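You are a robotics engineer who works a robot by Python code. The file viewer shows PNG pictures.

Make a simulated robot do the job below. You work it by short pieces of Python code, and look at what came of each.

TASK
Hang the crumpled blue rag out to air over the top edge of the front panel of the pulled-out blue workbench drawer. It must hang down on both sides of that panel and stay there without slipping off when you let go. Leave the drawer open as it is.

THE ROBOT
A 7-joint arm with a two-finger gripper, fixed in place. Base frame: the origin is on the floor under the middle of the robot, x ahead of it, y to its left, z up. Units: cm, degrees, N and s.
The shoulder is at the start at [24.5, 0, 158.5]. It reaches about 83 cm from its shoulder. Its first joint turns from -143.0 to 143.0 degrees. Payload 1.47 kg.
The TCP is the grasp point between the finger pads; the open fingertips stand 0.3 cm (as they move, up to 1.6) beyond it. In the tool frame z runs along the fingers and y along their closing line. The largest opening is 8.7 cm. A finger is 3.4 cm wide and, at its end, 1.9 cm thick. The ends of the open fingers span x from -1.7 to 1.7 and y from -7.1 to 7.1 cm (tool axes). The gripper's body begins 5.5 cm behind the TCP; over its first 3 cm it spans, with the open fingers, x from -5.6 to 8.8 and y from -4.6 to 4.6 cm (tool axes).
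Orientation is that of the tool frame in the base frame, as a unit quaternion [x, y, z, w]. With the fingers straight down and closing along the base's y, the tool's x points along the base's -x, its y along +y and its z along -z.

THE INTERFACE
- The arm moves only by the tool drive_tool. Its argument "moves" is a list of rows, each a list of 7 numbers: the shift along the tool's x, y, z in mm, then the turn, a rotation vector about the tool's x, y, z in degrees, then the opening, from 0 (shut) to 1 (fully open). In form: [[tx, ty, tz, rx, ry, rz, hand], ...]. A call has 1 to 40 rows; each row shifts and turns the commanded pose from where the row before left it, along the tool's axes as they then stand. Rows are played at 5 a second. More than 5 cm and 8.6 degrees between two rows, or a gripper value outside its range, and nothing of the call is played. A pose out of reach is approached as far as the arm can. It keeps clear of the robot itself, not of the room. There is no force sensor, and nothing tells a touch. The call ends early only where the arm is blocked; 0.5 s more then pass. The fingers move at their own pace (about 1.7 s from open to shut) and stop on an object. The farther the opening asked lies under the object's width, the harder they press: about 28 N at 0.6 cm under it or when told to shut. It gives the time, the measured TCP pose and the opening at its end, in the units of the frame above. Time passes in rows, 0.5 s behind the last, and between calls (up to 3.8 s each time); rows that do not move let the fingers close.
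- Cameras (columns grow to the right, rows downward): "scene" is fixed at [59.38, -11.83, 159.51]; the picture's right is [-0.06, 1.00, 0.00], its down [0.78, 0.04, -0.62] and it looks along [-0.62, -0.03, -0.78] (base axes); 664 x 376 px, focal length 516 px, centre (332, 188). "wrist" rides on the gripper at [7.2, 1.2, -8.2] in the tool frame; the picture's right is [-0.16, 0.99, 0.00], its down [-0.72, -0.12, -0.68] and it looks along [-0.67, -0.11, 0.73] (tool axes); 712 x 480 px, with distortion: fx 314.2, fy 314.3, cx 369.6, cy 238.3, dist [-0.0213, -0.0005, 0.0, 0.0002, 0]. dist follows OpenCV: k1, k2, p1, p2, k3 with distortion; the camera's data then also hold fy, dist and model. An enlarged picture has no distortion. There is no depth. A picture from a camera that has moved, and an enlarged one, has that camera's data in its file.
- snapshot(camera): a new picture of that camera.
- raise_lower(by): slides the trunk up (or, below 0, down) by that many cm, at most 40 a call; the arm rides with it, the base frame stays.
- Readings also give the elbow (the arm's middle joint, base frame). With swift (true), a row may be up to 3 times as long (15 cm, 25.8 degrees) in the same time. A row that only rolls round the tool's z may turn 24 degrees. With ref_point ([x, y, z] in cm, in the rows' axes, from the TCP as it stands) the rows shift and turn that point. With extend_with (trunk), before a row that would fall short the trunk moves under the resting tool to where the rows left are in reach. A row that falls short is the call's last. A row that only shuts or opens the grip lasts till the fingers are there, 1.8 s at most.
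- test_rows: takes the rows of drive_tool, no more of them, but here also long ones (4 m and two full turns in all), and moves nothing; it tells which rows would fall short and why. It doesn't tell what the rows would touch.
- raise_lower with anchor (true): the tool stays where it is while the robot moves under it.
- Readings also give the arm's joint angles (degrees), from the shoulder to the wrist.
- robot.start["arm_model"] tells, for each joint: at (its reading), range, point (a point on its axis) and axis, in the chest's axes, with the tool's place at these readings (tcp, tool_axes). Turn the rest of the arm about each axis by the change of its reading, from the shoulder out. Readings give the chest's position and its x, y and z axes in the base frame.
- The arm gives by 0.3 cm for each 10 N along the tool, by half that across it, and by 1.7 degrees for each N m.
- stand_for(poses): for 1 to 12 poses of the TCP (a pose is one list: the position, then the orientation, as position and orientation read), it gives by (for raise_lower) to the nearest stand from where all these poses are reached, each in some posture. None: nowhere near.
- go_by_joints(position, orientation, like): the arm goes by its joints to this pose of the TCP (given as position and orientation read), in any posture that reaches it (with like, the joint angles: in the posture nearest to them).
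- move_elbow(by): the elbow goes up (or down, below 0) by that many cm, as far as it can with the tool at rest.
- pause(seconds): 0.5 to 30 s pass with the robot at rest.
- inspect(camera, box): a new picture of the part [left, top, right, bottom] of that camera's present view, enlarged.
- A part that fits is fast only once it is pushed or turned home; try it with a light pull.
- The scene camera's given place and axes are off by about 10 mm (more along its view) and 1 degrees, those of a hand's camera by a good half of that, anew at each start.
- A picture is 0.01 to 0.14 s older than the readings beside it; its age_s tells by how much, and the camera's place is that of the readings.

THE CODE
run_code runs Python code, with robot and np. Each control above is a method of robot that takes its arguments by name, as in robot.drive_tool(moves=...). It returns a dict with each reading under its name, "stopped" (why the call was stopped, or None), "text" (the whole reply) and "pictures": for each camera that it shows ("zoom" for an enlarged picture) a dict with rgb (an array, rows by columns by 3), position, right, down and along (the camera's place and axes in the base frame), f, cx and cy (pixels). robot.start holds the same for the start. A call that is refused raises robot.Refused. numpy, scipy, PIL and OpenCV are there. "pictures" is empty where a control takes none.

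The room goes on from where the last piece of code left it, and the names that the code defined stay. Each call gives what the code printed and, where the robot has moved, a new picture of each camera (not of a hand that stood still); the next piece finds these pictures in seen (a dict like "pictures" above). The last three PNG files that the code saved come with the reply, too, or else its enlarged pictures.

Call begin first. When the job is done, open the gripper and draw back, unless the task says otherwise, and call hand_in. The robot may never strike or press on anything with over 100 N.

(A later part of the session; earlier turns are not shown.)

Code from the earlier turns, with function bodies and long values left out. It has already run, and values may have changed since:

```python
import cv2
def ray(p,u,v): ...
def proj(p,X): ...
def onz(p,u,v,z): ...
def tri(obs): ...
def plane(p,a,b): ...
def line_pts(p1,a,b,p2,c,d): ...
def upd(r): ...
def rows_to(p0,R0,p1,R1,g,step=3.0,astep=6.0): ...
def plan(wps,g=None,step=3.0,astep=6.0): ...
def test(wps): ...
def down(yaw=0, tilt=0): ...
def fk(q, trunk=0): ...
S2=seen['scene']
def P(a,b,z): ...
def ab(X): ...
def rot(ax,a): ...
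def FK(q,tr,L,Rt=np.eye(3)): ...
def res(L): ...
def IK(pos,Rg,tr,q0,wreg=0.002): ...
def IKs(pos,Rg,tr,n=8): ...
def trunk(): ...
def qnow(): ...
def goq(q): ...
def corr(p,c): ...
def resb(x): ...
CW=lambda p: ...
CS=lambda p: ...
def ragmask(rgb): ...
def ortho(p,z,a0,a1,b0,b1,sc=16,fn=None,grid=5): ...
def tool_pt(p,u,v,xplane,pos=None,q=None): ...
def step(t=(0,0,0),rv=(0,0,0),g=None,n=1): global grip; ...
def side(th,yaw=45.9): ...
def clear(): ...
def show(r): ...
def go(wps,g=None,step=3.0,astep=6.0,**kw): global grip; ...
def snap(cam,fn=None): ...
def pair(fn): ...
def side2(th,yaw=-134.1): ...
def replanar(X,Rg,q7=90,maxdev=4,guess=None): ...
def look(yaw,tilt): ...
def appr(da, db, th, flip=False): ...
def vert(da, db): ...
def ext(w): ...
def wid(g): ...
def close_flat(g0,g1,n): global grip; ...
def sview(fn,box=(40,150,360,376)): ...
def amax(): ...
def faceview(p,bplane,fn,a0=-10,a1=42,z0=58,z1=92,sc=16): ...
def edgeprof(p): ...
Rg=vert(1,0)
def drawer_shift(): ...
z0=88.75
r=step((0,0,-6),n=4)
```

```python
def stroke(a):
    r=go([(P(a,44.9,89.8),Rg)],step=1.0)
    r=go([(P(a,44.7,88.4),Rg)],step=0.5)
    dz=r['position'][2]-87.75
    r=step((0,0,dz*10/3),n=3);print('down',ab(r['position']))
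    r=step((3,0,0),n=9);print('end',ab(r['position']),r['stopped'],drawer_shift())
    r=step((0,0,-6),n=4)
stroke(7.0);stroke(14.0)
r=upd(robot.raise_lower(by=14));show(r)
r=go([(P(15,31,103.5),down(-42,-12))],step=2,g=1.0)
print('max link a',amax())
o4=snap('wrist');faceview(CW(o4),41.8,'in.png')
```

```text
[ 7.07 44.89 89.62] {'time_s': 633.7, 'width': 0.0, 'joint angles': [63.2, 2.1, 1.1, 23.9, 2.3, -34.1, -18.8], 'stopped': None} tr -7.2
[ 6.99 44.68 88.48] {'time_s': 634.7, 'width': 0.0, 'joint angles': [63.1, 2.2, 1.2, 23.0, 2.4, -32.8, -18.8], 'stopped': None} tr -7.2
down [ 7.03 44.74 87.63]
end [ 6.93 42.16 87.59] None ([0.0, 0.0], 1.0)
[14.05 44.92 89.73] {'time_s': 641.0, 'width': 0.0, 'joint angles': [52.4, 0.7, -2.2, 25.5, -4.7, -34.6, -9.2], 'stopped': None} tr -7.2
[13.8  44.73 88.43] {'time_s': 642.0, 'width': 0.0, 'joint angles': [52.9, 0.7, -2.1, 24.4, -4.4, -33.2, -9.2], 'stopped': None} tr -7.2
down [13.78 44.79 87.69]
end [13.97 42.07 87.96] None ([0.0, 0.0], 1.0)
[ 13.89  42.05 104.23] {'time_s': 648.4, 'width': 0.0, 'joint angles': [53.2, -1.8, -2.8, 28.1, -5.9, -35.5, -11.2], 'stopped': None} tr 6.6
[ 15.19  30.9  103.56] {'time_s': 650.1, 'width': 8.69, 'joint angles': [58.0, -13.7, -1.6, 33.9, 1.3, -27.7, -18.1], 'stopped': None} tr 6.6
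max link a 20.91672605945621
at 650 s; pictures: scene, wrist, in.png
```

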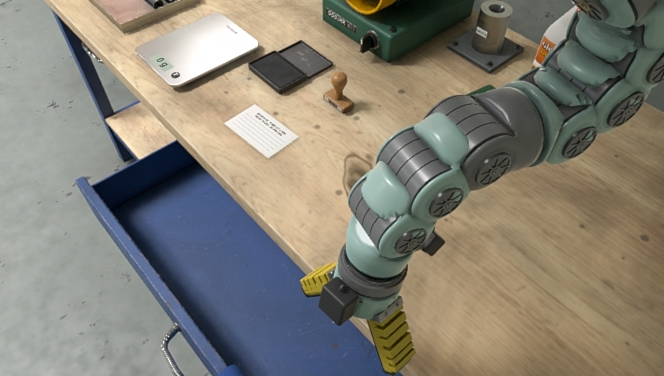

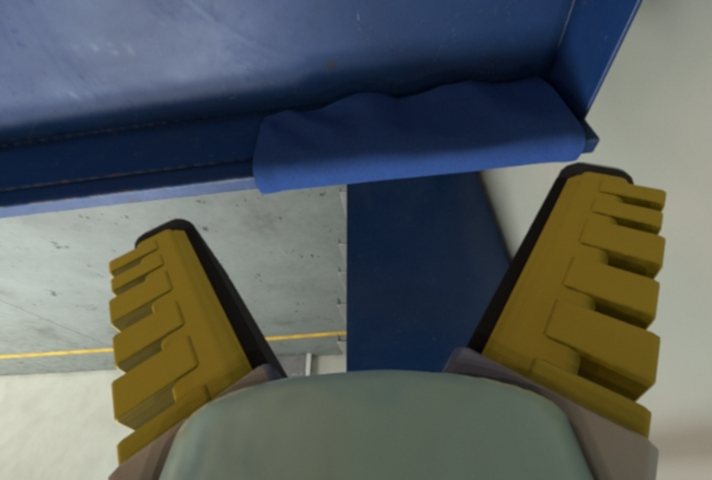

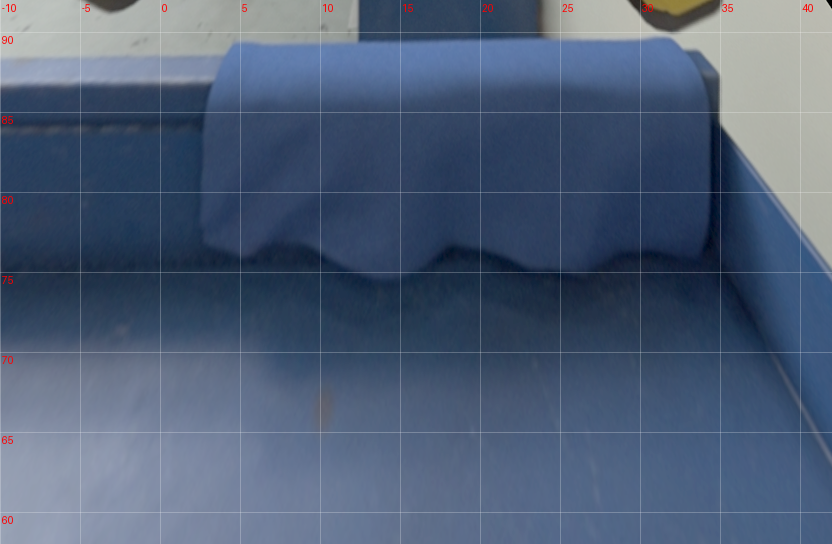

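```python
r=upd(robot.pause(seconds=25))
o5=snap('wrist')
a=cv2.cvtColor(o4['rgb'],cv2.COLOR_RGB2GRAY).astype('f4');b=cv2.cvtColor(o5['rgb'],cv2.COLOR_RGB2GRAY).astype('f4')
A=cv2.resize(cv2.GaussianBlur(a,(0,0),1)[70:135,250:560],None,fx=4,fy=4);B=cv2.resize(cv2.GaussianBlur(b,(0,0),1)[62:143,242:568],None,fx=4,fy=4)
_,v,_,l=cv2.minMaxLoc(cv2.matchTemplate(B,A,cv2.TM_CCOEFF_NORMED));print('hem shift px',np.array(l)/4-8,v)
r=upd(robot.raise_lower(by=6));show(r)
r=replanar(P(-8,50,110),down(55,5),maxdev=9,guess=np.array([82,10,0,12,0,-28,-135.]))
r=upd(robot.pause(seconds=2));print(drawer_shift(),r['width'])
```

```text
hem shift px [ 0.25 -0.5 ] 0.9991742968559265
[ 15.34  30.91 109.52] {'time_s': 676.4, 'width': 8.69, 'joint angles': [57.9, -13.7, -1.6, 33.8, 1.3, -27.6, -18.0], 'stopped': None} tr 12.7
target [  79.3    13.11    0.35   10.69   -3.06  -26.2  -134.21] err 0.0 dev 6.0 zmin 105.0
[ -8.03  49.92 109.98] {'time_s': 680.1, 'width': 8.69, 'joint angles': [73.9, 12.9, 3.7, 10.8, 2.3, -26.3, -133.7], 'stopped': None} tr 12.5
([15.0, -7.75], 0.67) 8.69
at 682 s; pictures: scene, wrist
```

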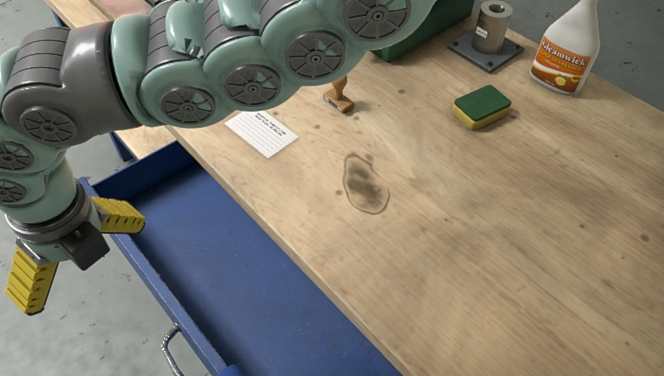

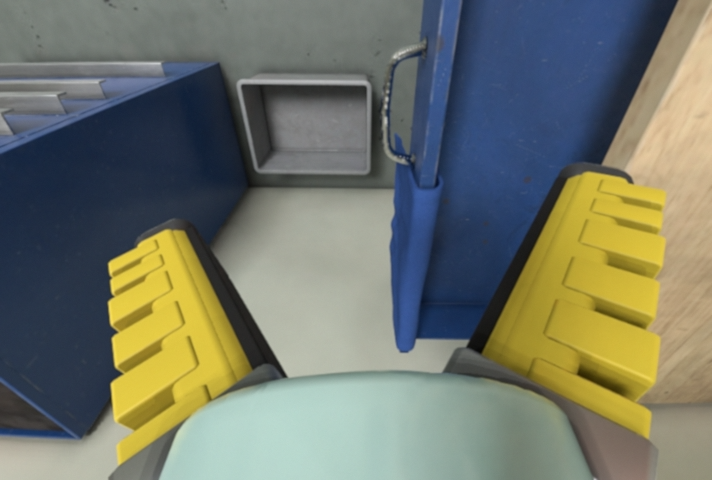

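```python
g1_=cv2.cvtColor(seen['scene']['rgb'],cv2.COLOR_RGB2GRAY);g0=cv2.cvtColor(S2['rgb'],cv2.COLOR_RGB2GRAY)
for nm,(x0,y0,x1,y1) in dict(handle=(158,320,200,365),bottle=(530,40,595,95),sponge=(452,84,512,132),stamp=(322,92,356,115),card=(240,125,298,160)).items():
    m=cv2.matchTemplate(g1_[y0-8:y1+8,x0-8:x1+8],g0[y0:y1,x0:x1],cv2.TM_CCOEFF_NORMED);_,v,_,l=cv2.minMaxLoc(m);print(nm,np.array(l)-8,round(v,2))
```

```text
handle [0 0] 1.0
bottle [0 0] 1.0
sponge [0 0] 1.0
stamp [0 0] 1.0
card [0 0] 0.86
at 682 s; pictures: none, as the robot has not moved
```

Request:
hand_in()

```text
Handed in.
```

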